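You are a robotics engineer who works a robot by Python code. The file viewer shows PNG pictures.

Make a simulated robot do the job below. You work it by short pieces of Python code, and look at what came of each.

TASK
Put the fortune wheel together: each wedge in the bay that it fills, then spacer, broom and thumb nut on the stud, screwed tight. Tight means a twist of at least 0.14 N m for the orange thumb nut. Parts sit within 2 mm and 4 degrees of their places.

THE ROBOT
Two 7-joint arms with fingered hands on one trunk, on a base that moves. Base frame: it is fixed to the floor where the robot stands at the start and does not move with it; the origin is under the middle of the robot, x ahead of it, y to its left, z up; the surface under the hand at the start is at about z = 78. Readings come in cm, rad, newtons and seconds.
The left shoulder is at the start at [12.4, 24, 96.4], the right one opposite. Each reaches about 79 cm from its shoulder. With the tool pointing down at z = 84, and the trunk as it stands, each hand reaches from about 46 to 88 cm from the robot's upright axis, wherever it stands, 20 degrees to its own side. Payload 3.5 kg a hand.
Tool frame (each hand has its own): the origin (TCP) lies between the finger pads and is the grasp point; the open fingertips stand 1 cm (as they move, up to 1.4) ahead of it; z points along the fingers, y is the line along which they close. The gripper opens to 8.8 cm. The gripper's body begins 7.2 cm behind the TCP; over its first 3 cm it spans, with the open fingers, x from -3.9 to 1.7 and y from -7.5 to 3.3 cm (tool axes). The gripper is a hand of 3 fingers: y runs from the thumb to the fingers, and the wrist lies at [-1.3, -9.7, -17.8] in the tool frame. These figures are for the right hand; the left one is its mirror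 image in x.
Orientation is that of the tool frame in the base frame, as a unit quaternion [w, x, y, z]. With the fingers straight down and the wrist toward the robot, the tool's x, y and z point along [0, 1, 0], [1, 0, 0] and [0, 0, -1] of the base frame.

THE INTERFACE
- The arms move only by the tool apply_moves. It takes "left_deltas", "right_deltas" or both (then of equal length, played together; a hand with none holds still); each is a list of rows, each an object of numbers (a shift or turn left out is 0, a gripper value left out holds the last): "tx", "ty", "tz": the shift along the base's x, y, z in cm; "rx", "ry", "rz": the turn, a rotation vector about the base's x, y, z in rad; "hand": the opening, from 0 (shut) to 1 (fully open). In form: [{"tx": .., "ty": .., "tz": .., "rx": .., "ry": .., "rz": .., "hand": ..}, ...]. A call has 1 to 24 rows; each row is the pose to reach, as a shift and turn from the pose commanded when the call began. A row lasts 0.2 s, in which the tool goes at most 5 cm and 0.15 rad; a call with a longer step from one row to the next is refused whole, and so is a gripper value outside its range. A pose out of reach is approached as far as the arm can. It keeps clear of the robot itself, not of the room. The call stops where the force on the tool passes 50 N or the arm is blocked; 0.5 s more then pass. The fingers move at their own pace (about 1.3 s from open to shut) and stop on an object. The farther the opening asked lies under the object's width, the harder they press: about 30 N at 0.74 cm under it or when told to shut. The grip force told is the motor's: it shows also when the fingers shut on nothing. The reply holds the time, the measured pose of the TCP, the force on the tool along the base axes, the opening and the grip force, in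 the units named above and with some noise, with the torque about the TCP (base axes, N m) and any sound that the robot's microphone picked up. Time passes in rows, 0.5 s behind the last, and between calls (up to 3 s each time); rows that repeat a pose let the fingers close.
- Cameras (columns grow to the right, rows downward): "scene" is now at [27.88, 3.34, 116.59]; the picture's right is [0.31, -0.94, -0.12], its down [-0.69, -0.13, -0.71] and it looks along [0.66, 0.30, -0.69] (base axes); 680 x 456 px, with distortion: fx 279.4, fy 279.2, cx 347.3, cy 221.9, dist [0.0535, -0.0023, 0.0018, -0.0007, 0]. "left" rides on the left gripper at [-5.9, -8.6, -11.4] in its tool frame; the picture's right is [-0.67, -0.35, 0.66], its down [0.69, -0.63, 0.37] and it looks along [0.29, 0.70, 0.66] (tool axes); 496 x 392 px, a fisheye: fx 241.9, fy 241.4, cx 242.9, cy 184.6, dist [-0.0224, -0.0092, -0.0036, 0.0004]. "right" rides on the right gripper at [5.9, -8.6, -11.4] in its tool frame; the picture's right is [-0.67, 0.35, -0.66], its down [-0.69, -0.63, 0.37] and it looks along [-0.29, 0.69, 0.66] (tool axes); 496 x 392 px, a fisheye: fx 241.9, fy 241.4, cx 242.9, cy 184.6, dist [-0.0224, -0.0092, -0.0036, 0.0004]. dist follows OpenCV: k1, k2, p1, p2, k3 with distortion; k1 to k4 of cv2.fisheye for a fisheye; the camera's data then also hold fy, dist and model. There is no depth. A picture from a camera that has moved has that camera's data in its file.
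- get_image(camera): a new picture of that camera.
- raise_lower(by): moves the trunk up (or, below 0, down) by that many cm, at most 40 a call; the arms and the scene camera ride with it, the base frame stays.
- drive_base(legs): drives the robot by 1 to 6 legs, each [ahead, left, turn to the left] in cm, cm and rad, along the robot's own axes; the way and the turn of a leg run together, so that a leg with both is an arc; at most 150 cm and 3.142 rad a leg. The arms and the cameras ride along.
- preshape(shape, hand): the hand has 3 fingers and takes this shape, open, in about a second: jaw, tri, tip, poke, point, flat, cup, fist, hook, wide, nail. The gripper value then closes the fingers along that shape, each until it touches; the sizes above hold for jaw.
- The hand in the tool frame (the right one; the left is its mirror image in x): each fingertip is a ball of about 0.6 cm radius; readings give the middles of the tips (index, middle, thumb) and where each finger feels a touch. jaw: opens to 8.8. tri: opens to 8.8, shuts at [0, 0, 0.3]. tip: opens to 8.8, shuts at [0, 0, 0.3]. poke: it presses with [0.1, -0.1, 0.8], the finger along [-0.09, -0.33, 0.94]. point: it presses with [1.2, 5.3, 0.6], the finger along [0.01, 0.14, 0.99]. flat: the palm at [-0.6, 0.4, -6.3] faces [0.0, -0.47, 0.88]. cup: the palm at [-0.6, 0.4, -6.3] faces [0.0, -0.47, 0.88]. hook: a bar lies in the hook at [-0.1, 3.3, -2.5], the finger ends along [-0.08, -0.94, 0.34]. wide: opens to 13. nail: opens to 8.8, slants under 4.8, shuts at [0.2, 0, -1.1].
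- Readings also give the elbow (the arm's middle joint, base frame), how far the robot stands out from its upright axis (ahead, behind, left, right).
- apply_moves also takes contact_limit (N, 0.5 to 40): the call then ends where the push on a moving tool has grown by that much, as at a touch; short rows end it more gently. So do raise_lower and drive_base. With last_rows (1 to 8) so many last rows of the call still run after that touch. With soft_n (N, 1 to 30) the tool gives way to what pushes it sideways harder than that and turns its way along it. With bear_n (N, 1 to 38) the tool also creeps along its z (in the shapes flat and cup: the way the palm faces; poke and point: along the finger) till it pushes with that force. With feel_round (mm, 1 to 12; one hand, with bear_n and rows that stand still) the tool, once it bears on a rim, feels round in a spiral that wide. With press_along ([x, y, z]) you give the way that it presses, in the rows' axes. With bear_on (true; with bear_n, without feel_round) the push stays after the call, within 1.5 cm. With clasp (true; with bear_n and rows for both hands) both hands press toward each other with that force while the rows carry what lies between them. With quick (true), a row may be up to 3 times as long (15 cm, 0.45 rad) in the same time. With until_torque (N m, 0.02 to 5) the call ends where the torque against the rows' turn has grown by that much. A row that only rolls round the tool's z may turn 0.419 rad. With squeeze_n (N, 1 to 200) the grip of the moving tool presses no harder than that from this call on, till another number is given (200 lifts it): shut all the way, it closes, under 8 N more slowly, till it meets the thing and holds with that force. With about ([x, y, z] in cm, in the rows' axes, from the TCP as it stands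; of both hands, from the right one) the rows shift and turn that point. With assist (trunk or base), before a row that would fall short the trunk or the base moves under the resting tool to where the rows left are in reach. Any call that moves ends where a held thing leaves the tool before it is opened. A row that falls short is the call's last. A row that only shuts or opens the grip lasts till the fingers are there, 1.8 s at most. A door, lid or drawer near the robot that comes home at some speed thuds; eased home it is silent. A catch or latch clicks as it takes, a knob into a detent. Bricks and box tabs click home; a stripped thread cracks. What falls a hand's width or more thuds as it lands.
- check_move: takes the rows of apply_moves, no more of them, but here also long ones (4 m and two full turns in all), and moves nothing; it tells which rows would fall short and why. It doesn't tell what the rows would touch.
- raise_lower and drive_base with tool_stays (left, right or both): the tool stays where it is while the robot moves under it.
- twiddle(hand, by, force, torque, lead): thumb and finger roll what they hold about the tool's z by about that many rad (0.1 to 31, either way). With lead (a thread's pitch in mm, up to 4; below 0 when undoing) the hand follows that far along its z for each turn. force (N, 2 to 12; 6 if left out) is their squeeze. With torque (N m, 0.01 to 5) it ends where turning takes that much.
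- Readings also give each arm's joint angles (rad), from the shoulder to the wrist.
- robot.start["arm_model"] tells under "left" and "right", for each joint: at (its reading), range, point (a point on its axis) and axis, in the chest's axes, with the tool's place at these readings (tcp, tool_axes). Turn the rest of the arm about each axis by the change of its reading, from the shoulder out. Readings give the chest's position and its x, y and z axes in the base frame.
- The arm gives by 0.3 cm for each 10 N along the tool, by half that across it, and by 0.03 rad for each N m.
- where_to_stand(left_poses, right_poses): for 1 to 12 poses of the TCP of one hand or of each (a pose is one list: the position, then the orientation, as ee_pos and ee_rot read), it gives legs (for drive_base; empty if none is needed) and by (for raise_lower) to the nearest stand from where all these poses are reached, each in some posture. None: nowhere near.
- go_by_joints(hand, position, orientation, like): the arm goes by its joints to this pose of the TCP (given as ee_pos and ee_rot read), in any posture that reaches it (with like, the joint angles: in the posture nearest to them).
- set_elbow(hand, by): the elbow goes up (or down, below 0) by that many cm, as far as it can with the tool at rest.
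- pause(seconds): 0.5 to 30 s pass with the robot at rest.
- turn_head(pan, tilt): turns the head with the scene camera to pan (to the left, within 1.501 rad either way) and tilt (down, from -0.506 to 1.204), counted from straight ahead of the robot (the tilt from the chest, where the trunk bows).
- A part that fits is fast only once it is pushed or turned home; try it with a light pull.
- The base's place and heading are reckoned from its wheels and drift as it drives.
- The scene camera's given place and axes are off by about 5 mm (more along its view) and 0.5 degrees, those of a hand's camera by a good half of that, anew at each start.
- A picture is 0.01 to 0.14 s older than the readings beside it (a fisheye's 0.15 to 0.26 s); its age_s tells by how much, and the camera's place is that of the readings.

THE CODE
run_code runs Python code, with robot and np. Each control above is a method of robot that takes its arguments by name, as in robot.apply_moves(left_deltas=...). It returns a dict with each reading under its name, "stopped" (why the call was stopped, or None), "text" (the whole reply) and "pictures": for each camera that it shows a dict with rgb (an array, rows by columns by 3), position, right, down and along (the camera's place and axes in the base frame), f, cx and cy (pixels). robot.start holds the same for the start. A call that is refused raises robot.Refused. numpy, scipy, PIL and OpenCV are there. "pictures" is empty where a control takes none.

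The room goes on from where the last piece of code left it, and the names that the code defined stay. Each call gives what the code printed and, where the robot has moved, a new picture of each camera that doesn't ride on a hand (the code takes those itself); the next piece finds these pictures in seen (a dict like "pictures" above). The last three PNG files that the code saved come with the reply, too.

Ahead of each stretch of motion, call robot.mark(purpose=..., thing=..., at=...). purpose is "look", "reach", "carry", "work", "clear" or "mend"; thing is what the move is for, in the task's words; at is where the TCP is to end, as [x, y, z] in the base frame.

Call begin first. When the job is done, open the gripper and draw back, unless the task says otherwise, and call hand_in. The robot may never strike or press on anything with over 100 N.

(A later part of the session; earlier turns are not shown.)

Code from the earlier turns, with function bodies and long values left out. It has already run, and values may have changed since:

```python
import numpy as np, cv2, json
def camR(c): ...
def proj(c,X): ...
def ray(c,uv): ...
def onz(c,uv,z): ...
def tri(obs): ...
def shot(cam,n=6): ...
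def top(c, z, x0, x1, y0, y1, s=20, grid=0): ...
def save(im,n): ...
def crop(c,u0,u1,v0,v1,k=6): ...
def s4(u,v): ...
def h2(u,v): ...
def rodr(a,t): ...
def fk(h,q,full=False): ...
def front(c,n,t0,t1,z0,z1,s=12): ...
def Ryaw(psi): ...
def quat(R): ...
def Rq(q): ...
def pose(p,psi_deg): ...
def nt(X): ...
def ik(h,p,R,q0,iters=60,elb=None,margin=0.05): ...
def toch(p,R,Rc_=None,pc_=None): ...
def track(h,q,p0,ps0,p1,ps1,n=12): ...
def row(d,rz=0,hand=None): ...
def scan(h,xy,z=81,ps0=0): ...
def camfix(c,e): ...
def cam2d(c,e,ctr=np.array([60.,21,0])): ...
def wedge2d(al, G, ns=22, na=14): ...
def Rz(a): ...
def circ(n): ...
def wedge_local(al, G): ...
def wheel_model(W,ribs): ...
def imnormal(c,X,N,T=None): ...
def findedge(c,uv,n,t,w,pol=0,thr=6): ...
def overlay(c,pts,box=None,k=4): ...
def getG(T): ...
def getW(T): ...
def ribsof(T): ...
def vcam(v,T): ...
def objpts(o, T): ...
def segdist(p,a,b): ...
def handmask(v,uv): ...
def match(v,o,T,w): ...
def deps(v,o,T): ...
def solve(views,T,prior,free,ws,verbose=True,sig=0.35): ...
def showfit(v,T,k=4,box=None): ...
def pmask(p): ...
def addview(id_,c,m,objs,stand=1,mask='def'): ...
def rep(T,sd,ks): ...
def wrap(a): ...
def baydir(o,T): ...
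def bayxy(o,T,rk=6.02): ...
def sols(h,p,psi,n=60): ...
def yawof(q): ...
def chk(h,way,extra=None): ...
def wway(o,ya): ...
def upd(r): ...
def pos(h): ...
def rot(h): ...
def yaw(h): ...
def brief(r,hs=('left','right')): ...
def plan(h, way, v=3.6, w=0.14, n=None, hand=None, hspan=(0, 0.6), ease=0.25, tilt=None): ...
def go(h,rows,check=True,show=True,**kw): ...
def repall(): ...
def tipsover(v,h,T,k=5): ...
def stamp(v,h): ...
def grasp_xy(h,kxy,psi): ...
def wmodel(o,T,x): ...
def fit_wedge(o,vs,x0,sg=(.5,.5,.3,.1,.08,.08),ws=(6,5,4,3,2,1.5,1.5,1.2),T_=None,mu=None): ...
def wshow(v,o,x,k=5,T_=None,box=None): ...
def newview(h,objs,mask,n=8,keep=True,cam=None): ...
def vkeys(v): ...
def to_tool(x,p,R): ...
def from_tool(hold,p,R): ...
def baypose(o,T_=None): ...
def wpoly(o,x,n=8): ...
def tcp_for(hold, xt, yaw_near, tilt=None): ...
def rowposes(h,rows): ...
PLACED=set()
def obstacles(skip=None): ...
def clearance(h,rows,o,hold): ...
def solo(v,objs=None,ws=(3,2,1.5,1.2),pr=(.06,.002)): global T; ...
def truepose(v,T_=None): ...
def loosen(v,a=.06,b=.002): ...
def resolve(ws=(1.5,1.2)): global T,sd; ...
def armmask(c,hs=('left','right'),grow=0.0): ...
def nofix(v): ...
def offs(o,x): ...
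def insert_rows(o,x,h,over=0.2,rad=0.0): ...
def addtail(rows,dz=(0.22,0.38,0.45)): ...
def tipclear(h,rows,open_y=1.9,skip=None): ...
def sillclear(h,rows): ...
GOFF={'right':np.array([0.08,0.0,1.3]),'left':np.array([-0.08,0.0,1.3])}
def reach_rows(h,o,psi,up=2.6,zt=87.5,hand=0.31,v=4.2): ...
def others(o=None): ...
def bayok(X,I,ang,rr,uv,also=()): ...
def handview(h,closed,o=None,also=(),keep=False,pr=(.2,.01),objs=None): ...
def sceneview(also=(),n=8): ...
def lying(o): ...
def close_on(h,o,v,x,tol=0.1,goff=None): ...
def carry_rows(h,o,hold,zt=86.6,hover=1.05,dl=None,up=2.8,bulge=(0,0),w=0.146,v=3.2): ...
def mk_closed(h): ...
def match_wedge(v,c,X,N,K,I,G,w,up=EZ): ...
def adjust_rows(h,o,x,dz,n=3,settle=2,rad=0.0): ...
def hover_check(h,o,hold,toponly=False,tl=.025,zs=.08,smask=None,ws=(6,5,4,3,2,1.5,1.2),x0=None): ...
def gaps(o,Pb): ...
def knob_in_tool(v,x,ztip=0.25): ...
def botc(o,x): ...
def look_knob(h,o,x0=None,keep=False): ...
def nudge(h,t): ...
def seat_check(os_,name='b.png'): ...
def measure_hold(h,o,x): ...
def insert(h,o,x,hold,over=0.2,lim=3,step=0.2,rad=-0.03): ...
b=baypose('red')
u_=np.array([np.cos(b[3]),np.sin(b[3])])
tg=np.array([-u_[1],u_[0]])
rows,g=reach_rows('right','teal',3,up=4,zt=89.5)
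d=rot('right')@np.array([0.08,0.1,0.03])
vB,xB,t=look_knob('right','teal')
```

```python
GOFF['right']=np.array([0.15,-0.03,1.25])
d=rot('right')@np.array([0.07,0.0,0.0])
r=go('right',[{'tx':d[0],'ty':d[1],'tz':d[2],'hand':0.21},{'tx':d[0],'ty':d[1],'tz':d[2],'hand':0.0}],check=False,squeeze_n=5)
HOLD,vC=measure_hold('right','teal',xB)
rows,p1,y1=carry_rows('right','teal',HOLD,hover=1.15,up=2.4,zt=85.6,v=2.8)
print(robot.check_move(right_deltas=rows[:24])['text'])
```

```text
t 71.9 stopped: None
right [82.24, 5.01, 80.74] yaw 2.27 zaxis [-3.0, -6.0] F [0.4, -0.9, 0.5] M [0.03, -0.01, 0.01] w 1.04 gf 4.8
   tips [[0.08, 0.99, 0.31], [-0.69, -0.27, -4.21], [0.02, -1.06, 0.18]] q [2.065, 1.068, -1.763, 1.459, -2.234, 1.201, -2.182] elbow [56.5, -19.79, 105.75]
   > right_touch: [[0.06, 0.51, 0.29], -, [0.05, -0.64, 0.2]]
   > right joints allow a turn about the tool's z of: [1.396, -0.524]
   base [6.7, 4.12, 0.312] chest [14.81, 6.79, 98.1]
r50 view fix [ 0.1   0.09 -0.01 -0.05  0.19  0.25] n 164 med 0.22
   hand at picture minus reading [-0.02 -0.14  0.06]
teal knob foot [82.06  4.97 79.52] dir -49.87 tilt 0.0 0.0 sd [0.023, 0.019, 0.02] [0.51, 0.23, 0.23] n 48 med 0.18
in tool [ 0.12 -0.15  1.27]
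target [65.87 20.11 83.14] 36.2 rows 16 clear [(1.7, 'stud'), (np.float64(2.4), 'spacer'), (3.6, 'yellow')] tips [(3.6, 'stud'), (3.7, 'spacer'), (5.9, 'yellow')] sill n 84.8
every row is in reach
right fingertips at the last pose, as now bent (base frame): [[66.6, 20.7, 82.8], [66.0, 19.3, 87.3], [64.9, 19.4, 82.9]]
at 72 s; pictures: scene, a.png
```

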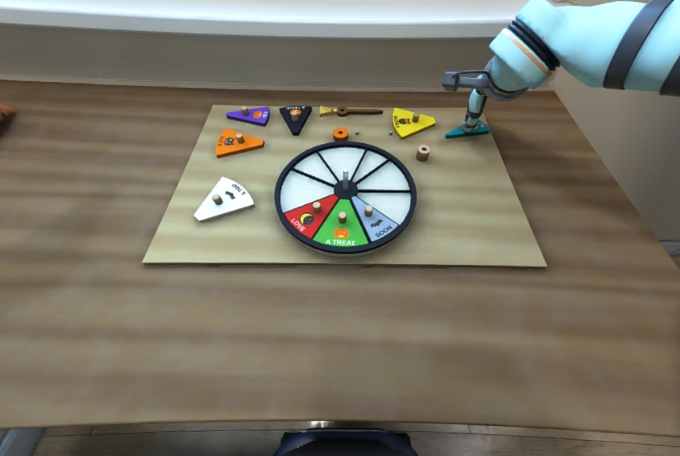

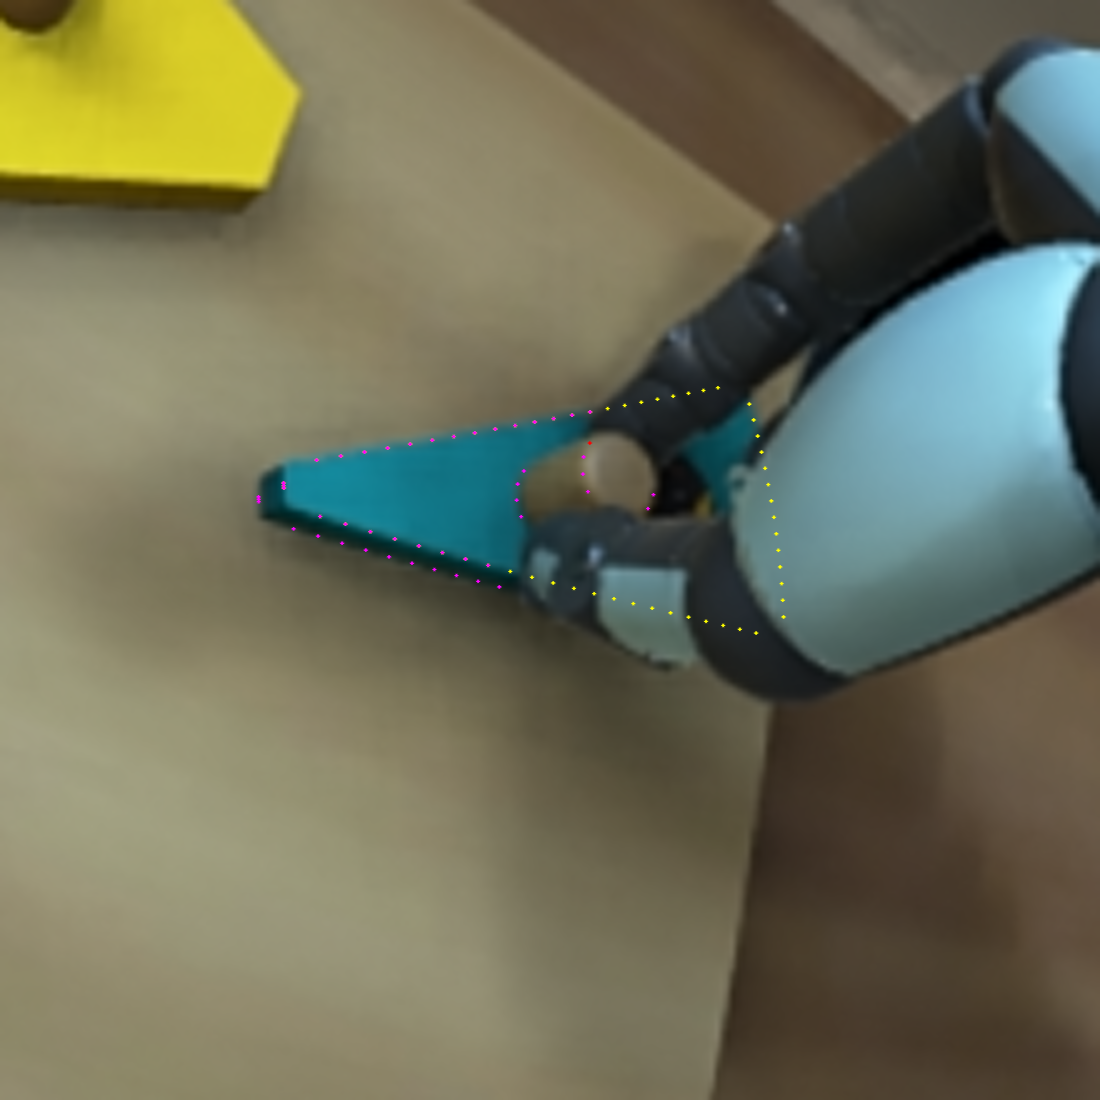

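```python
addtail.__defaults__=((0.28,0.41,0.45),)
rows,p1,y1=carry_rows('right','teal',HOLD,hover=1.15,up=2.4,zt=85.6,v=2.8)
robot.mark(purpose="carry",thing="teal wedge",at=[p1[0],p1[1],p1[2]-1.15])
r=go('right',rows)
if r and r['stopped'] is None:
    x,xa,vh,vs=hover_check('right','teal',HOLD,tl=.015,zs=.05);print(gaps('teal',botc('teal',x)))
```

```text
target [65.87 20.11 83.14] 36.2 rows 16 clear [(1.7, 'stud'), (np.float64(2.4), 'spacer'), (3.6, 'yellow')] tips [(3.6, 'stud'), (3.7, 'spacer'), (5.9, 'yellow')] sill n 84.8
t 75.2 stopped: None
right [65.81, 20.17, 83.05] yaw 36.67 zaxis [-4.0, 2.0] F [0.3, -0.1, 0.1] M [-0.02, 0.01, -0.01] w 1.02 gf 4.8
   tips [[0.08, 0.99, 0.31], [-0.67, -0.23, -4.78], [0.07, -0.99, 0.22]] q [2.161, 0.92, -1.66, 1.812, -2.241, 1.161, -2.232] elbow [56.67, -14.41, 108.25]
   > right_touch: [[0.05, 0.56, 0.29], -, [0.14, -0.56, 0.19]]
   > right joints allow a turn about the tool's z of: [2.269, -0.524]
   base [6.7, 4.12, 0.312] chest [14.79, 6.83, 98.1]
r51 view fix [ 0.05  0.03  0.08  0.1  -0.1   0.15] n 695 med 0.15
   hand at picture minus reading [ 0.08 -0.01 -0.04]
s52 view fix [ 0.01  0.02 -0.02 -0.02  0.07  0.03] n 321 med 0.09
teal knob foot [65.77 20.31 81.75] dir -17.11 tilt 0.5 0.8 sd [0.044, 0.02, 0.048] [0.6, 0.78, 0.8] n 47 med 0.36
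  vs bay: radial 0.03 tangential 0.22 height 1.04 angle -1.29
   in tool [ 0.19 -0.    1.26]
teal knob foot [65.76 20.31 81.76] dir -17.32 tilt 0.7 1.1 sd [0.039, 0.02, 0.044] [0.55, 0.74, 0.69] n 110 med 0.21
  vs bay: radial 0.03 tangential 0.21 height 1.04 angle -1.50
   corner heights [0.94 0.94 0.96 1.13 1.12]
[[ 0.22  4.11 10.28  0.94]
 [ 2.33  2.13 10.35  0.94]
 [ 4.35  0.04 10.43  0.96]
 [ 0.91 -0.18  2.15  1.13]
 [ 0.44  0.29  2.07  1.12]]
at 75 s; pictures: scene, a.png, b.png
```

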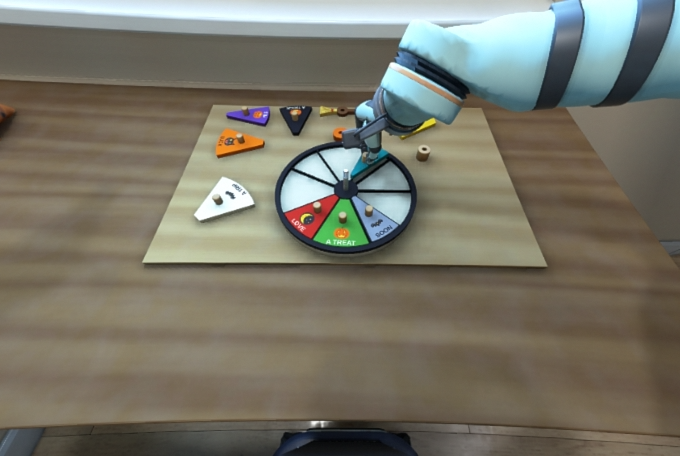

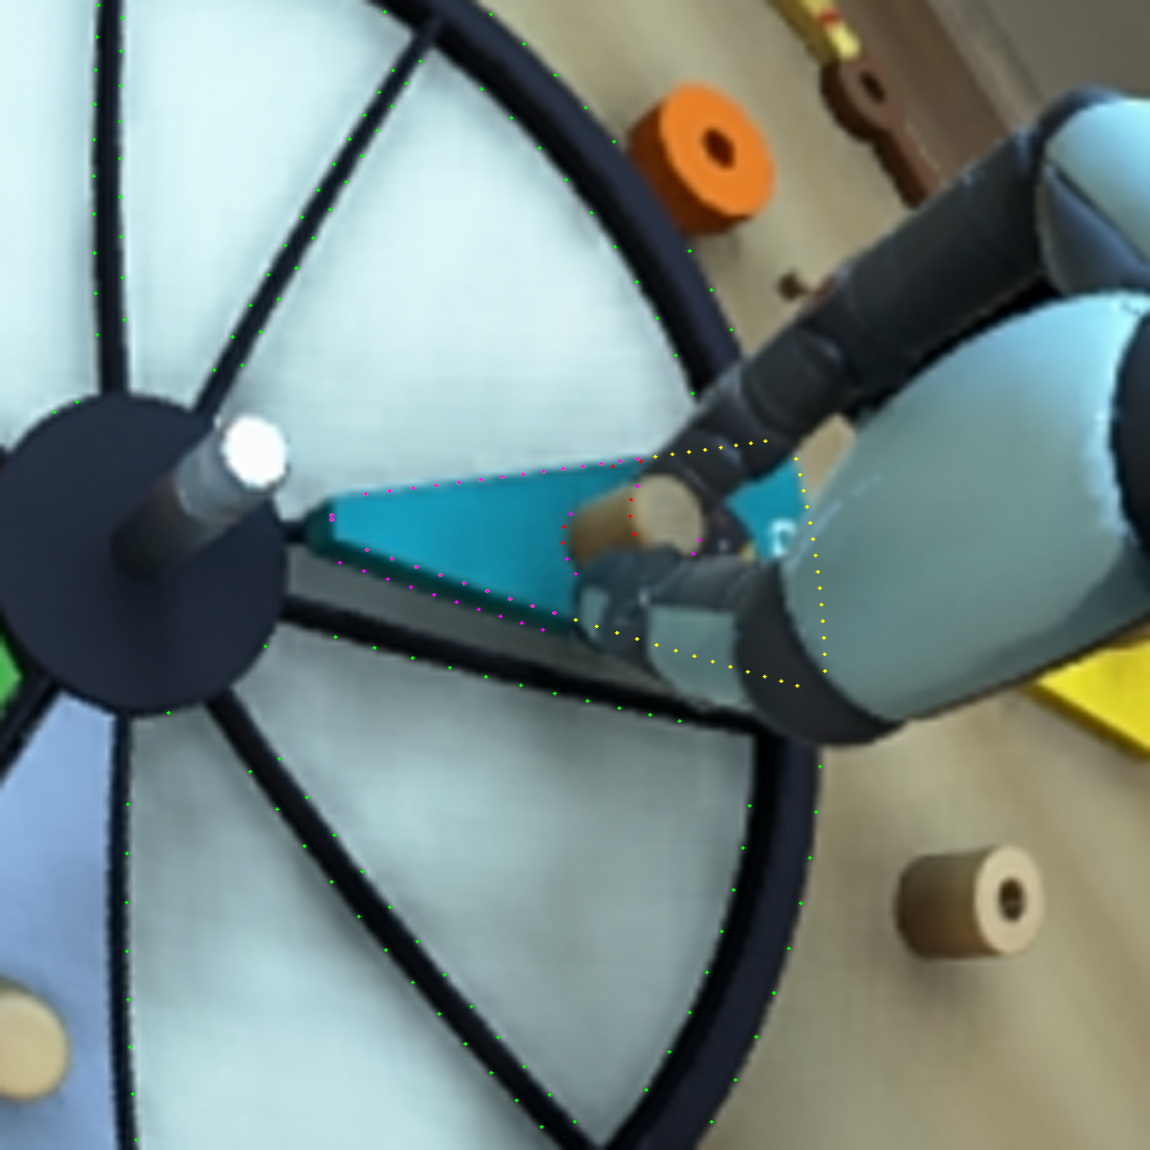

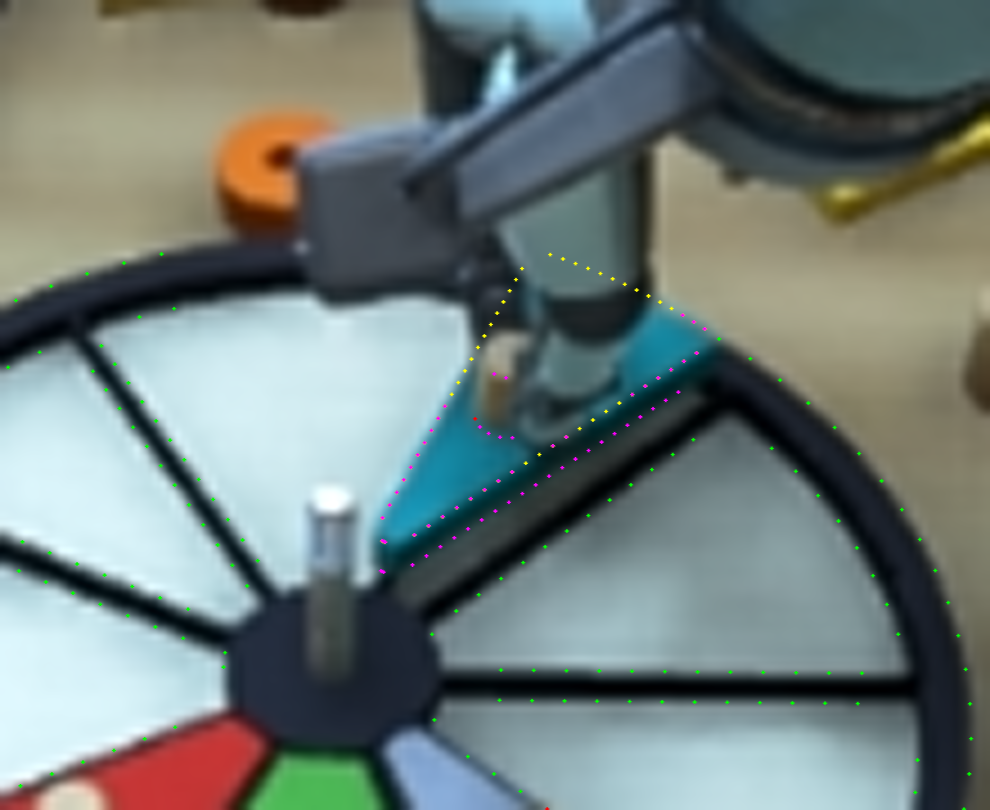

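```python
x=fit_wedge('teal',[vh,vs],x,sg=(.3,.3,.15,.1,.06,.06),ws=(2,2,1.5,1.2,1.2));offs('teal',x);print(gaps('teal',botc('teal',x)),to_tool(x,*truepose(vh))[0])
save(wshow(vh,'teal',x,8,box=(140,280,180,280)),'a.png')
```

```text
teal knob foot [65.71 20.31 81.81] dir -16.87 tilt 0.5 2.6 sd [0.056, 0.022, 0.08] [0.55, 1.37, 1.05] n 110 med 0.15
  vs bay: radial -0.02 tangential 0.20 height 1.09 angle -1.05
[[ 0.22  4.09 10.22  0.91]
 [ 2.32  2.1  10.28  0.89]
 [ 4.34  0.01 10.35  0.89]
 [ 0.85 -0.14  2.07  1.27]
 [ 0.38  0.32  2.    1.27]] [ 0.22 -0.05  1.2 ]
at 75 s; pictures: a.png
```

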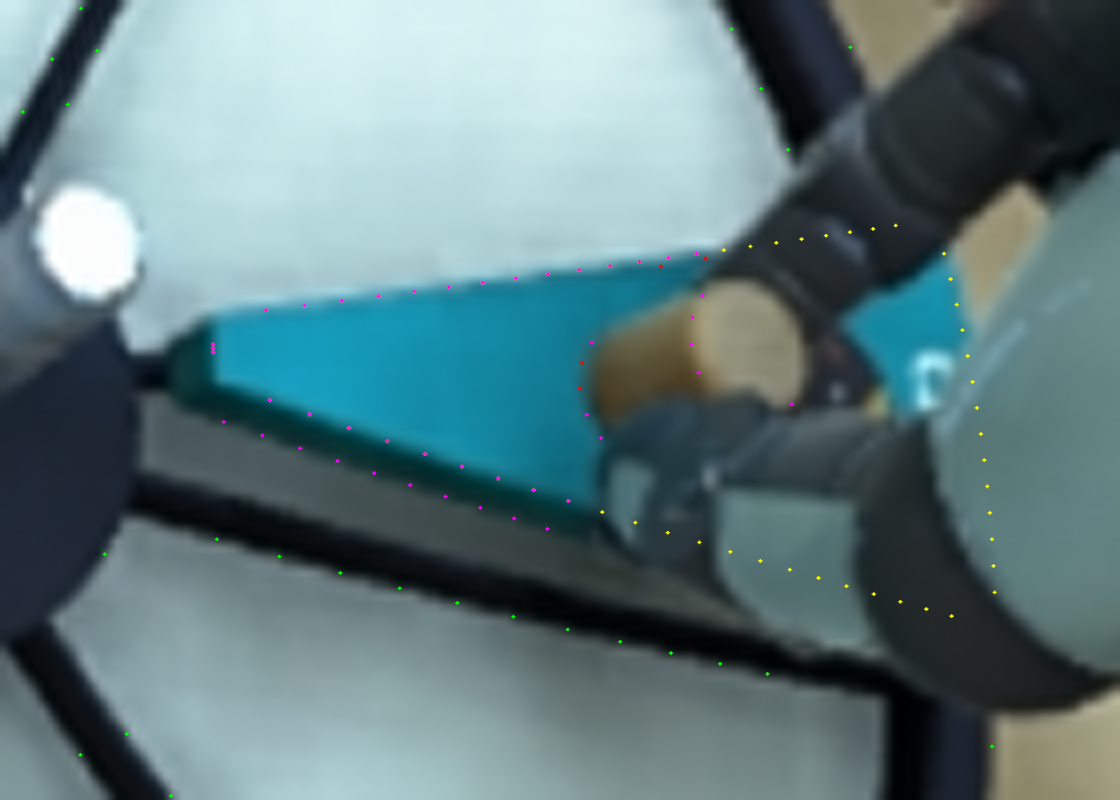

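```python
HOLD=to_tool(x,*truepose(vh))
x,xa,vh,vs=insert('right','teal',x,HOLD,rad=-0.02)
```

```text
t 77.2 stopped: None
right [65.76, 19.79, 81.77] yaw 37.64 zaxis [-4.0, 2.0] F [0.6, 0.6, 1.4] M [-0.02, -0.02, 0.0] w 1.02 gf 4.9
   tips [[0.08, 0.99, 0.31], [-0.67, -0.23, -4.78], [0.07, -0.99, 0.22]] q [2.136, 0.923, -1.667, 1.822, -2.264, 1.134, -2.225] elbow [56.59, -15.08, 107.65]
   > right_touch: [[0.15, 0.64, 0.26], -, [0.1, -0.53, 0.2]]
   > right joints allow a turn about the tool's z of: [2.443, -0.524]
   base [6.7, 4.12, 0.312] chest [14.79, 6.83, 98.1]
went down 1.28 of 1.09
r53 view fix [ 0.12 -0.01 -0.03 -0.2  -0.28  0.06] n 674 med 0.14
   hand at picture minus reading [ 0.02 -0.05  0.06]
s54 view fix [ 0.01  0.02 -0.02 -0.04  0.07  0.02] n 319 med 0.09
teal knob foot [65.71 20.1  80.71] dir -15.16 tilt 1.4 3.6 sd [0.066, 0.023, 0.087] [0.66, 1.46, 1.5] n 35 med 0.28
  vs bay: radial 0.04 tangential 0.00 height -0.01 angle 0.66
   in tool [0.32 0.17 1.12]
teal knob foot [65.73 20.1  80.68] dir -15.16 tilt 1.2 3.1 sd [0.065, 0.024, 0.086] [0.67, 1.44, 1.45] n 59 med 0.42
  vs bay: radial 0.06 tangential 0.01 height -0.03 angle 0.66
   corner heights [-0.28 -0.28 -0.26  0.19  0.19]
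[[ 0.19  4.18 10.36 -0.28]
 [ 2.29  2.17 10.35 -0.28]
 [ 4.28  0.07 10.34 -0.25]
 [ 0.57  0.17  2.09  0.19]
 [ 0.1   0.64  2.1   0.19]]
at 77 s; pictures: scene, a.png, b.png
```

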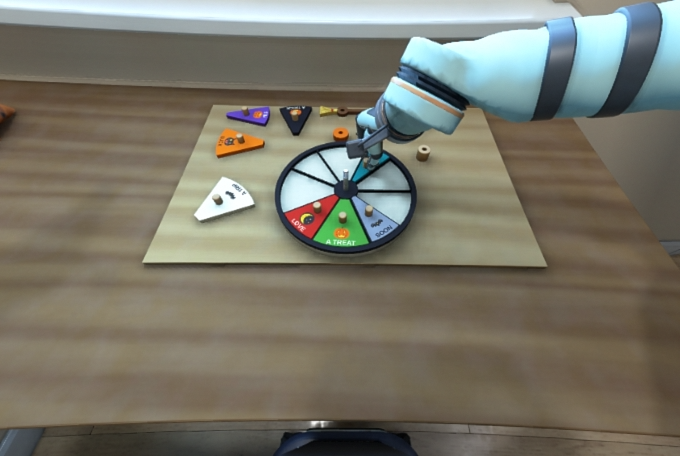

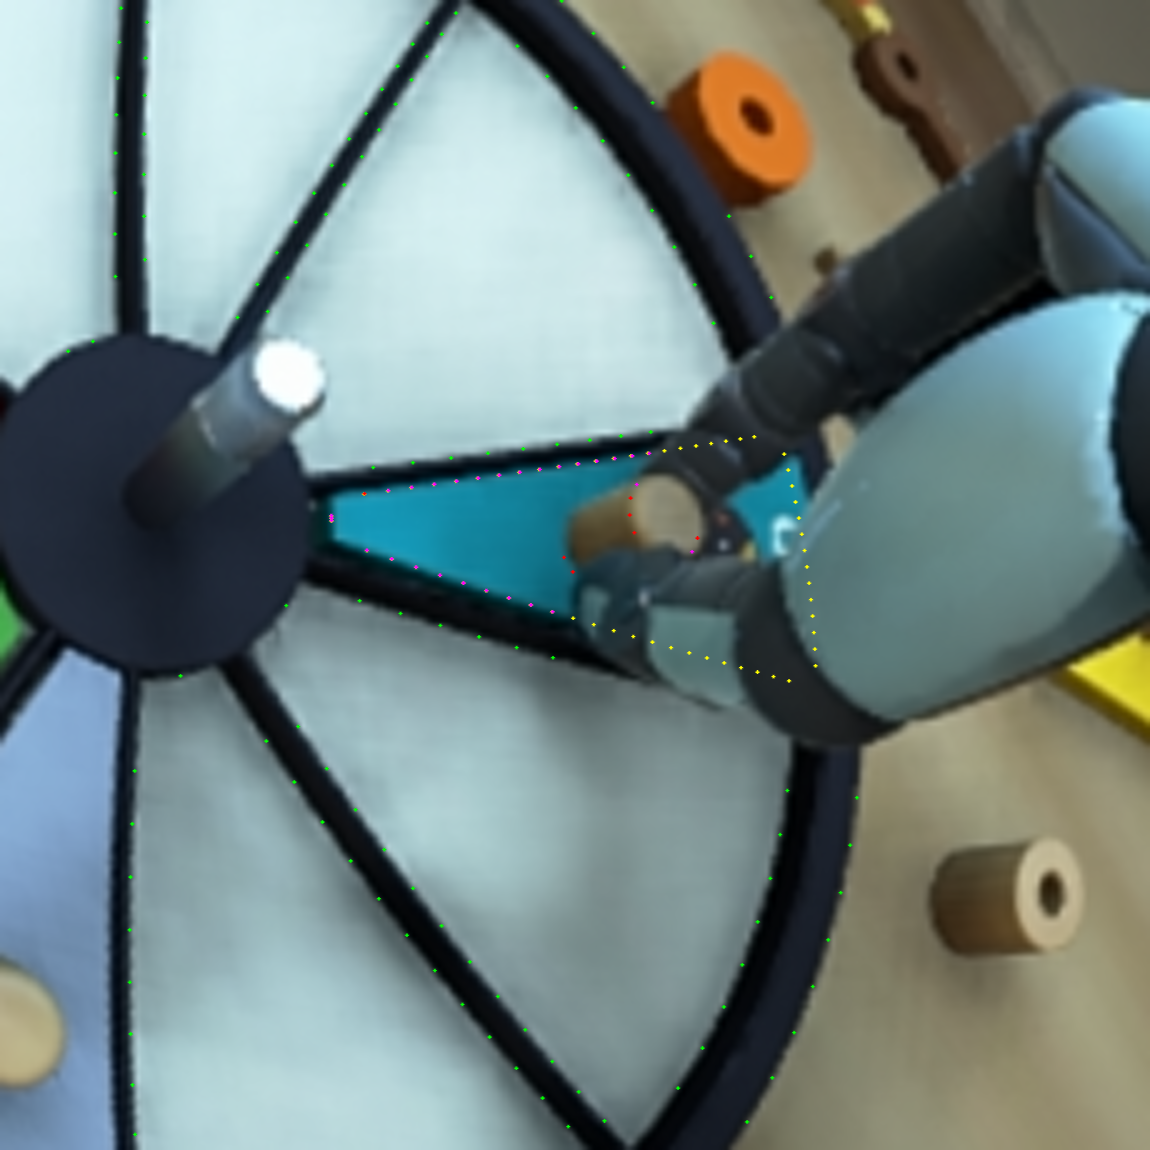

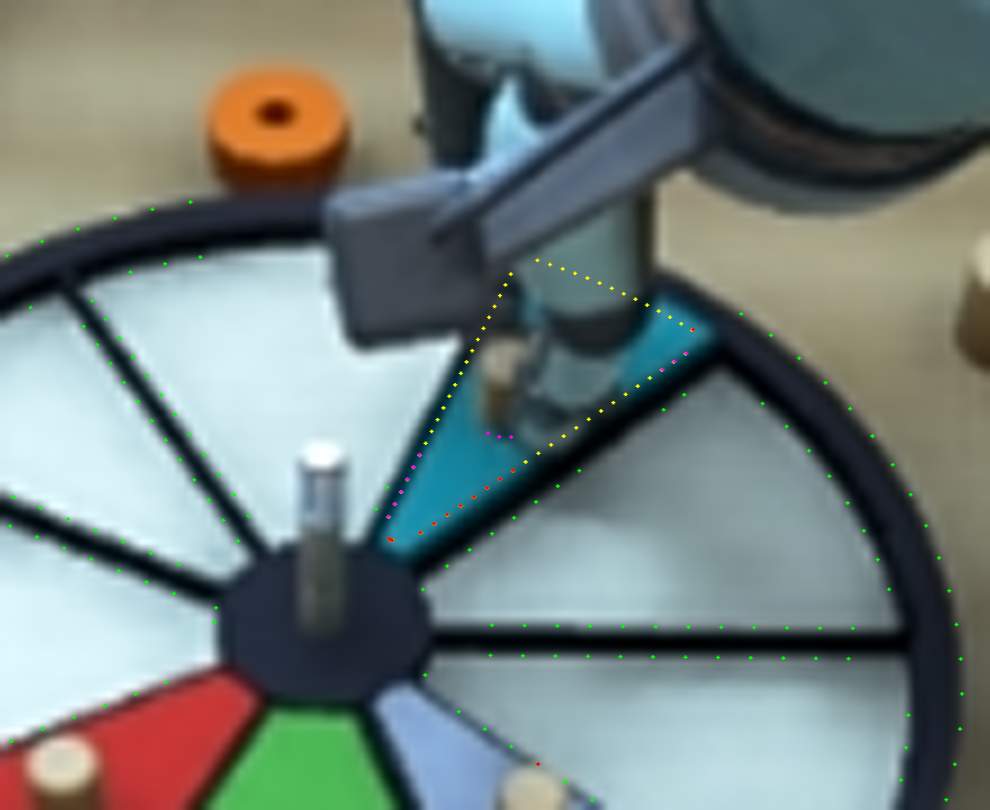

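```python
PLACED.add('teal')
robot.mark(purpose="clear",thing="teal wedge",at=list(pos('right')+[0,0,3]))
r=go('right',[{'hand':0.27}],check=False,show=False)
rows,g=reach_rows('right','yellow',28,zt=86,hand=0.27,v=3.6)
robot.mark(purpose="reach",thing="yellow wedge",at=list(g))
r=go('right',rows)
vB,xB,t=look_knob('right','yellow',keep=True)
vs=seat_check(['teal','red'])
```

```text
grasp [81.77 14.44 80.77] rows 12 tips [(0.5, 'teal'), (0.5, 'yellow'), (3.6, 'stud')] sill n 87.2
t 81.2 stopped: None
right [81.89, 14.55, 80.9] yaw 27.99 zaxis [5.0, 4.0] F [-0.4, 0.0, -0.4] M [0.02, 0.01, 0.0] w 2.65 gf 0.1
   tips [[0.08, 1.76, 0.29], [-0.73, -0.34, -3.97], [-0.08, -1.76, 0.2]] q [2.012, 0.89, -1.646, 1.257, -2.009, 0.993, -2.623] elbow [57.21, -14.74, 103.95]
   > right joints allow a turn about the tool's z of: [1.396, -0.175]
   base [6.7, 4.12, 0.312] chest [14.82, 6.81, 98.1]
r55 view fix [ 0.03  0.09  0.    0.44  0.18 -0.07] n 221 med 0.26
   hand at picture minus reading [ 0.04 -0.05  0.02]
yellow knob foot [81.71 14.55 79.52] dir 111.87 tilt -0.0 0.0 sd [0.024, 0.016, 0.019] [0.33, 0.11, 0.11] n 65 med 0.18
   knob in tool [ 0.15 -0.19  1.4 ] want [ 0.15 -0.03  1.25]
s56 view fix [ 0.01  0.03 -0.02 -0.02  0.08  0.01] n 370 med 0.09
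teal knob foot [65.68 20.04 80.72] dir -15.89 tilt 0.1 -0.1 sd [0.108, 0.04, 0.108] [0.75, 1.37, 0.88] n 74 med 0.18
  vs bay: radial 0.02 tangential -0.06 height -0.00 angle -0.07
red knob foot [54.61 24.5  80.79] dir 152.85 tilt 1.8 -0.7 sd [0.08, 0.057, 0.118] [0.93, 1.22, 1.2] n 77 med 0.29
  vs bay: radial -0.04 tangential -0.03 height 0.07 angle -0.00
at 81 s; pictures: scene, a.png, b.png
```

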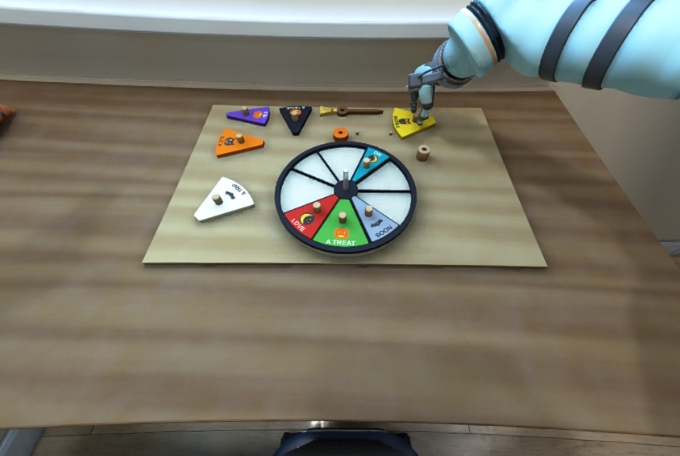

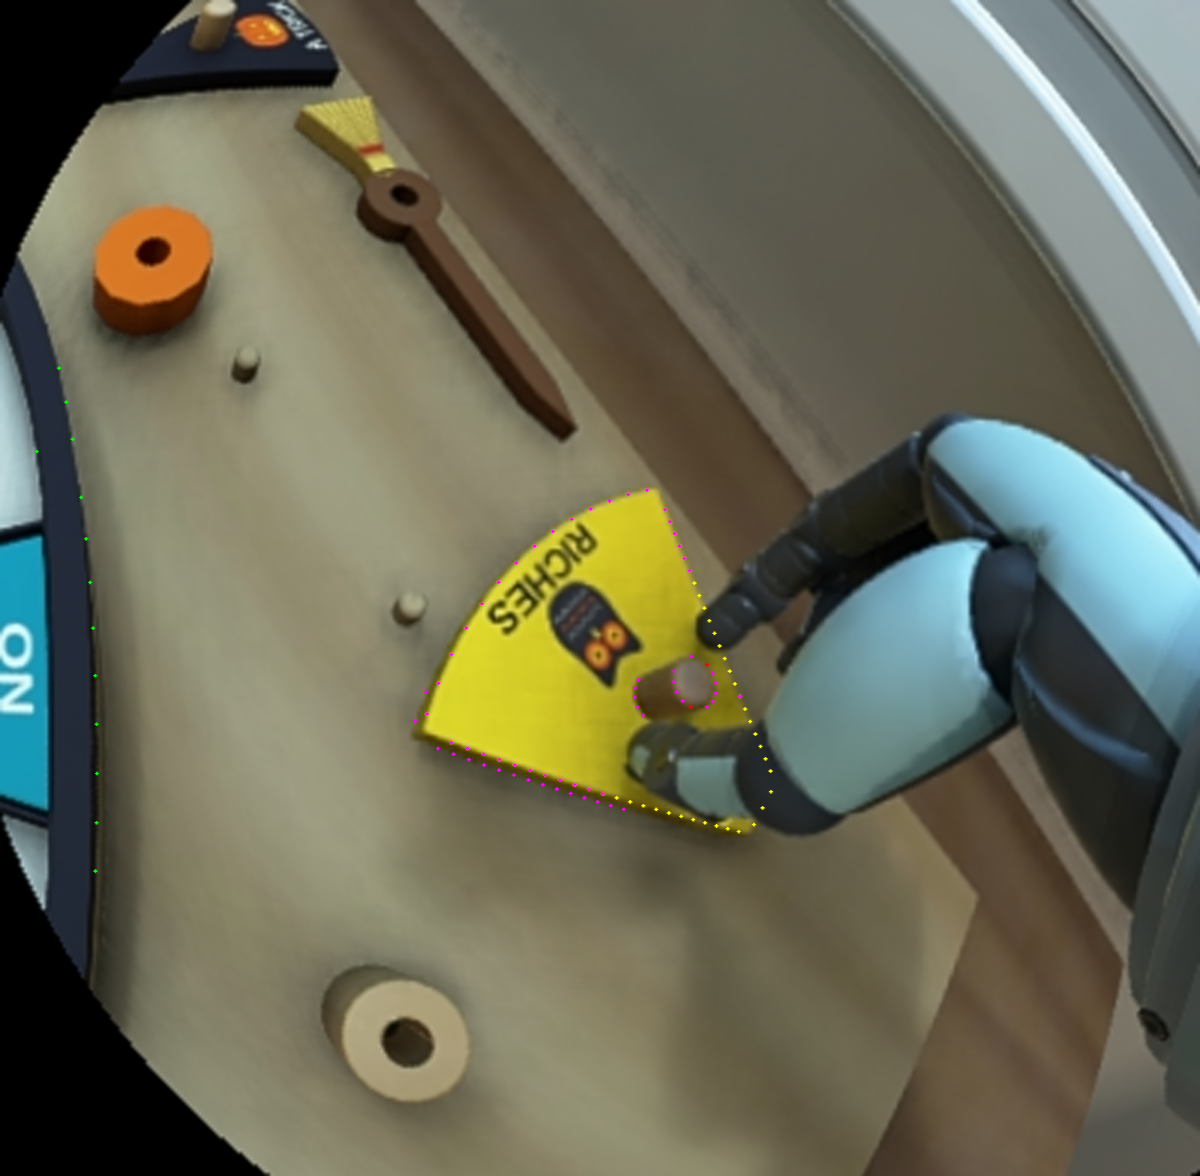

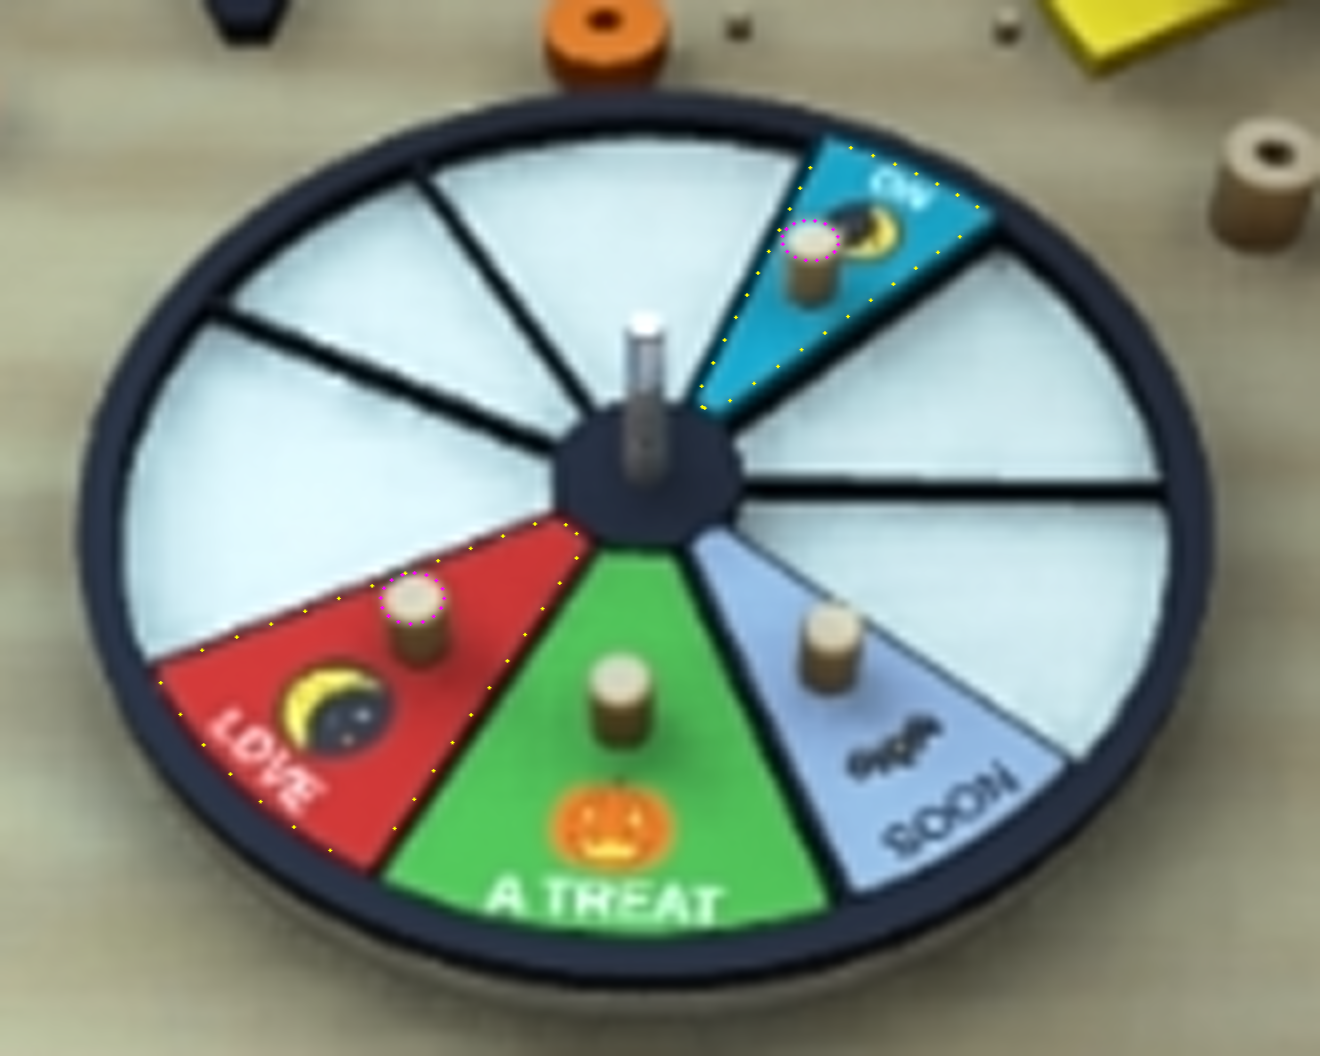

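```python
d=rot('right')@np.array([0.0,-0.05,0.1])
r=go('right',[{'tx':d[0],'ty':d[1],'tz':d[2],'hand':0.23},{'tx':d[0],'ty':d[1],'tz':d[2],'hand':0.0}],check=False,squeeze_n=6)
HOLD,vC=measure_hold('right','yellow',xB)
rows,p1,y1=carry_rows('right','yellow',HOLD,hover=1.2,up=2.4,zt=86.6,v=2.8,bulge=(1.0,2.5))
print(robot.check_move(right_deltas=rows[:24])['text'])
```

```text
t 83.1 stopped: None
right [81.77, 14.37, 80.78] yaw 27.99 zaxis [5.0, 4.0] F [-0.1, -0.3, -0.1] M [0.05, 0.02, 0.0] w 0.99 gf 3.1
   tips [[0.08, 0.9, 0.28], [-0.68, -0.29, -4.36], [0.12, -1.11, 0.24]] q [2.011, 0.895, -1.648, 1.267, -2.016, 0.991, -2.613] elbow [57.37, -14.7, 104.16]
   > right_touch: [[0.07, 0.59, 0.3], -, [0.11, -0.64, 0.23]]
   > right joints allow a turn about the tool's z of: [1.396, -0.175]
   base [6.7, 4.12, 0.312] chest [14.82, 6.81, 98.1]
r57 view fix [-0.05  0.17  0.03 -0.   -0.09  0.11] n 155 med 0.31
   hand at picture minus reading [-0.06 -0.12 -0.13]
yellow knob foot [81.62 14.5  79.51] dir 113.30 tilt -0.1 0.1 sd [0.021, 0.015, 0.019] [0.29, 0.21, 0.21] n 77 med 0.20
in tool [0.26 0.02 1.14]
target [58.17 27.22 83.06] 22.3 rows 18 clear [(1.2, 'stud'), (1.5, 'red'), (np.float64(2.2), 'teal')] tips [(2.1, 'red'), (3.4, 'stud'), (4.8, 'teal')] sill n 87.2
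every row is in reach
right fingertips at the last pose, as now bent (base frame): [[59.0, 27.8, 82.8], [58.2, 26.6, 87.4], [57.2, 26.9, 82.9]]
at 83 s; pictures: scene, a.png
```

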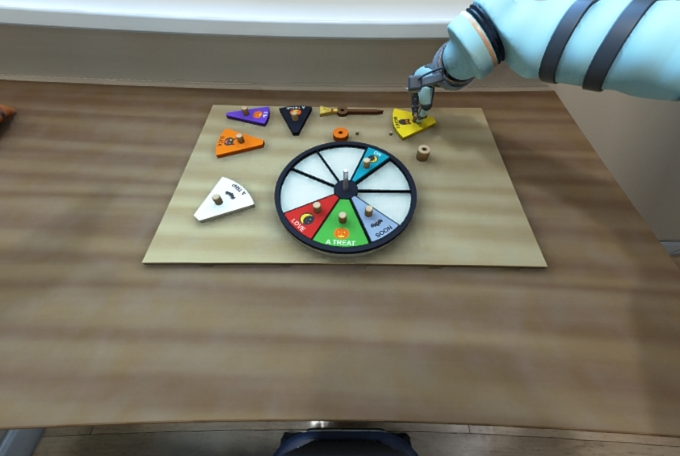

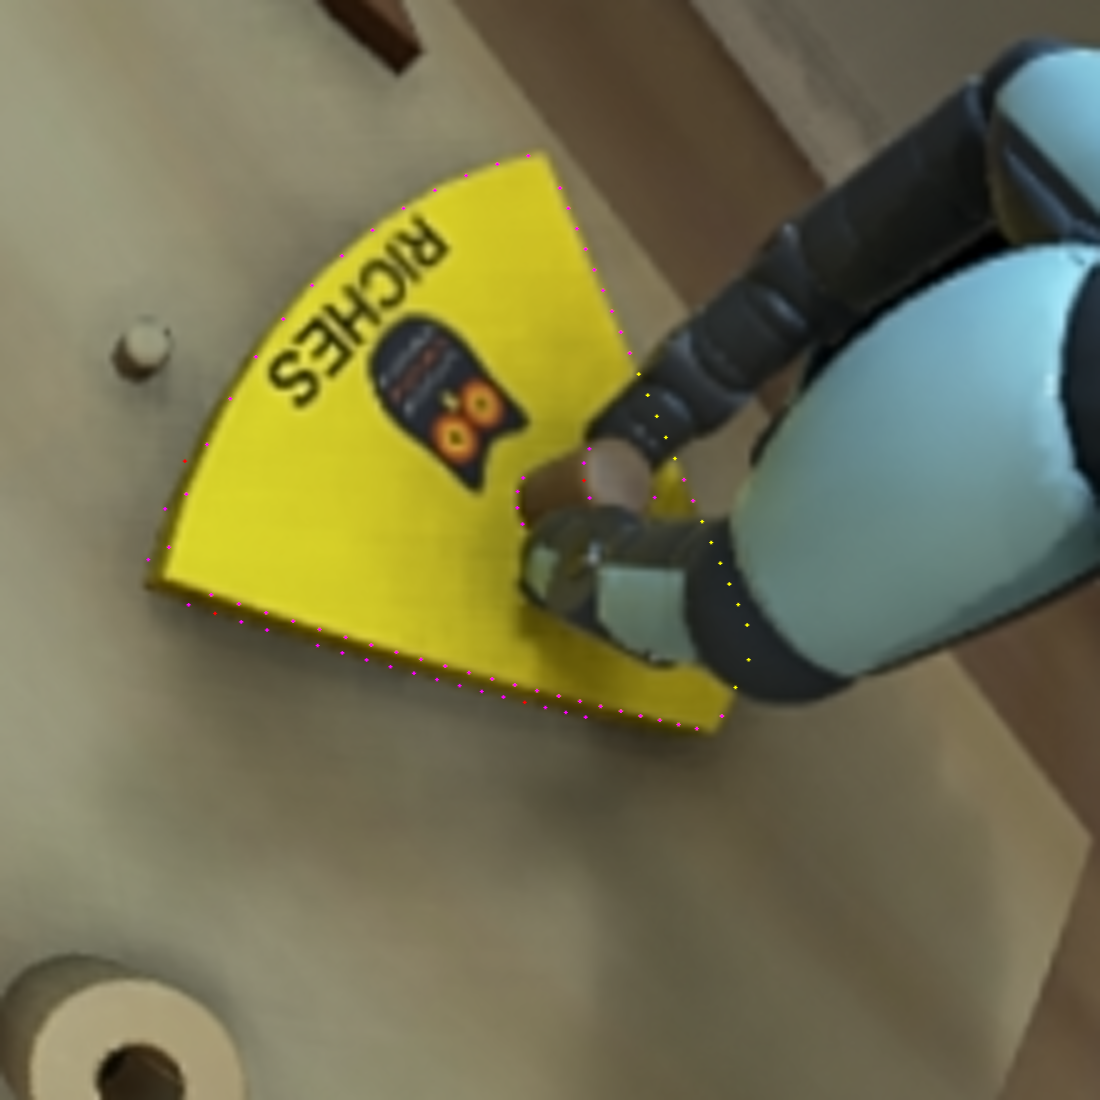

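```python
robot.mark(purpose="carry",thing="yellow wedge",at=[p1[0],p1[1],p1[2]-1.2])
r=go('right',rows)
if r and r['stopped'] is None:
    x,xa,vh,vs=hover_check('right','yellow',HOLD,tl=.04,zs=.1);print(gaps('yellow',botc('yellow',x)))
```

```text
t 87.2 stopped: None
right [58.29, 27.41, 83.02] yaw 22.17 zaxis [-4.0, -7.0] F [-0.4, 0.0, 0.0] M [0.03, 0.05, 0.02] w 0.88 gf 3.2
   tips [[0.08, 0.9, 0.28], [-0.74, -0.31, -4.51], [0.1, -1.25, 0.29]] q [2.314, 0.588, -1.71, 1.752, -2.3, 1.436, -1.847] elbow [53.92, -4.42, 110.21]
   > right_touch: [[0.25, 0.53, 0.27], -, [0.11, -0.54, 0.33]]
   > right joints allow a turn about the tool's z of: [1.047, -0.873]
   base [6.7, 4.12, 0.312] chest [14.61, 6.93, 98.13]
r58 view fix [ 0.03  0.05  0.12  0.09 -0.07  0.05] n 572 med 0.16
   hand at picture minus reading [ 0.09 -0.04 -0.08]
s59 view fix [ 0.01  0.02 -0.02 -0.04  0.07  0.  ] n 227 med 0.09
yellow knob foot [58.08 27.47 81.71] dir 106.62 tilt -5.0 1.7 sd [0.037, 0.016, 0.065] [0.33, 0.78, 0.73] n 63 med 0.14
  vs bay: radial 0.01 tangential 0.01 height 0.99 angle -0.97
   in tool [ 0.21 -0.23  1.23]
yellow knob foot [58.07 27.47 81.72] dir 106.57 tilt -5.3 1.5 sd [0.025, 0.014, 0.037] [0.29, 0.55, 0.48] n 117 med 0.12
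  vs bay: radial 0.02 tangential 0.02 height 1.00 angle -1.02
   corner heights [0.5  0.65 0.97 1.36 1.28]
[[ 0.03  8.09 10.22  0.5 ]
 [ 4.56  4.57 10.28  0.66]
 [ 8.18  0.1  10.39  0.98]
 [ 1.68 -0.02  2.26  1.37]
 [ 0.18  1.45  2.14  1.28]]
at 87 s; pictures: scene, a.png, b.png
```

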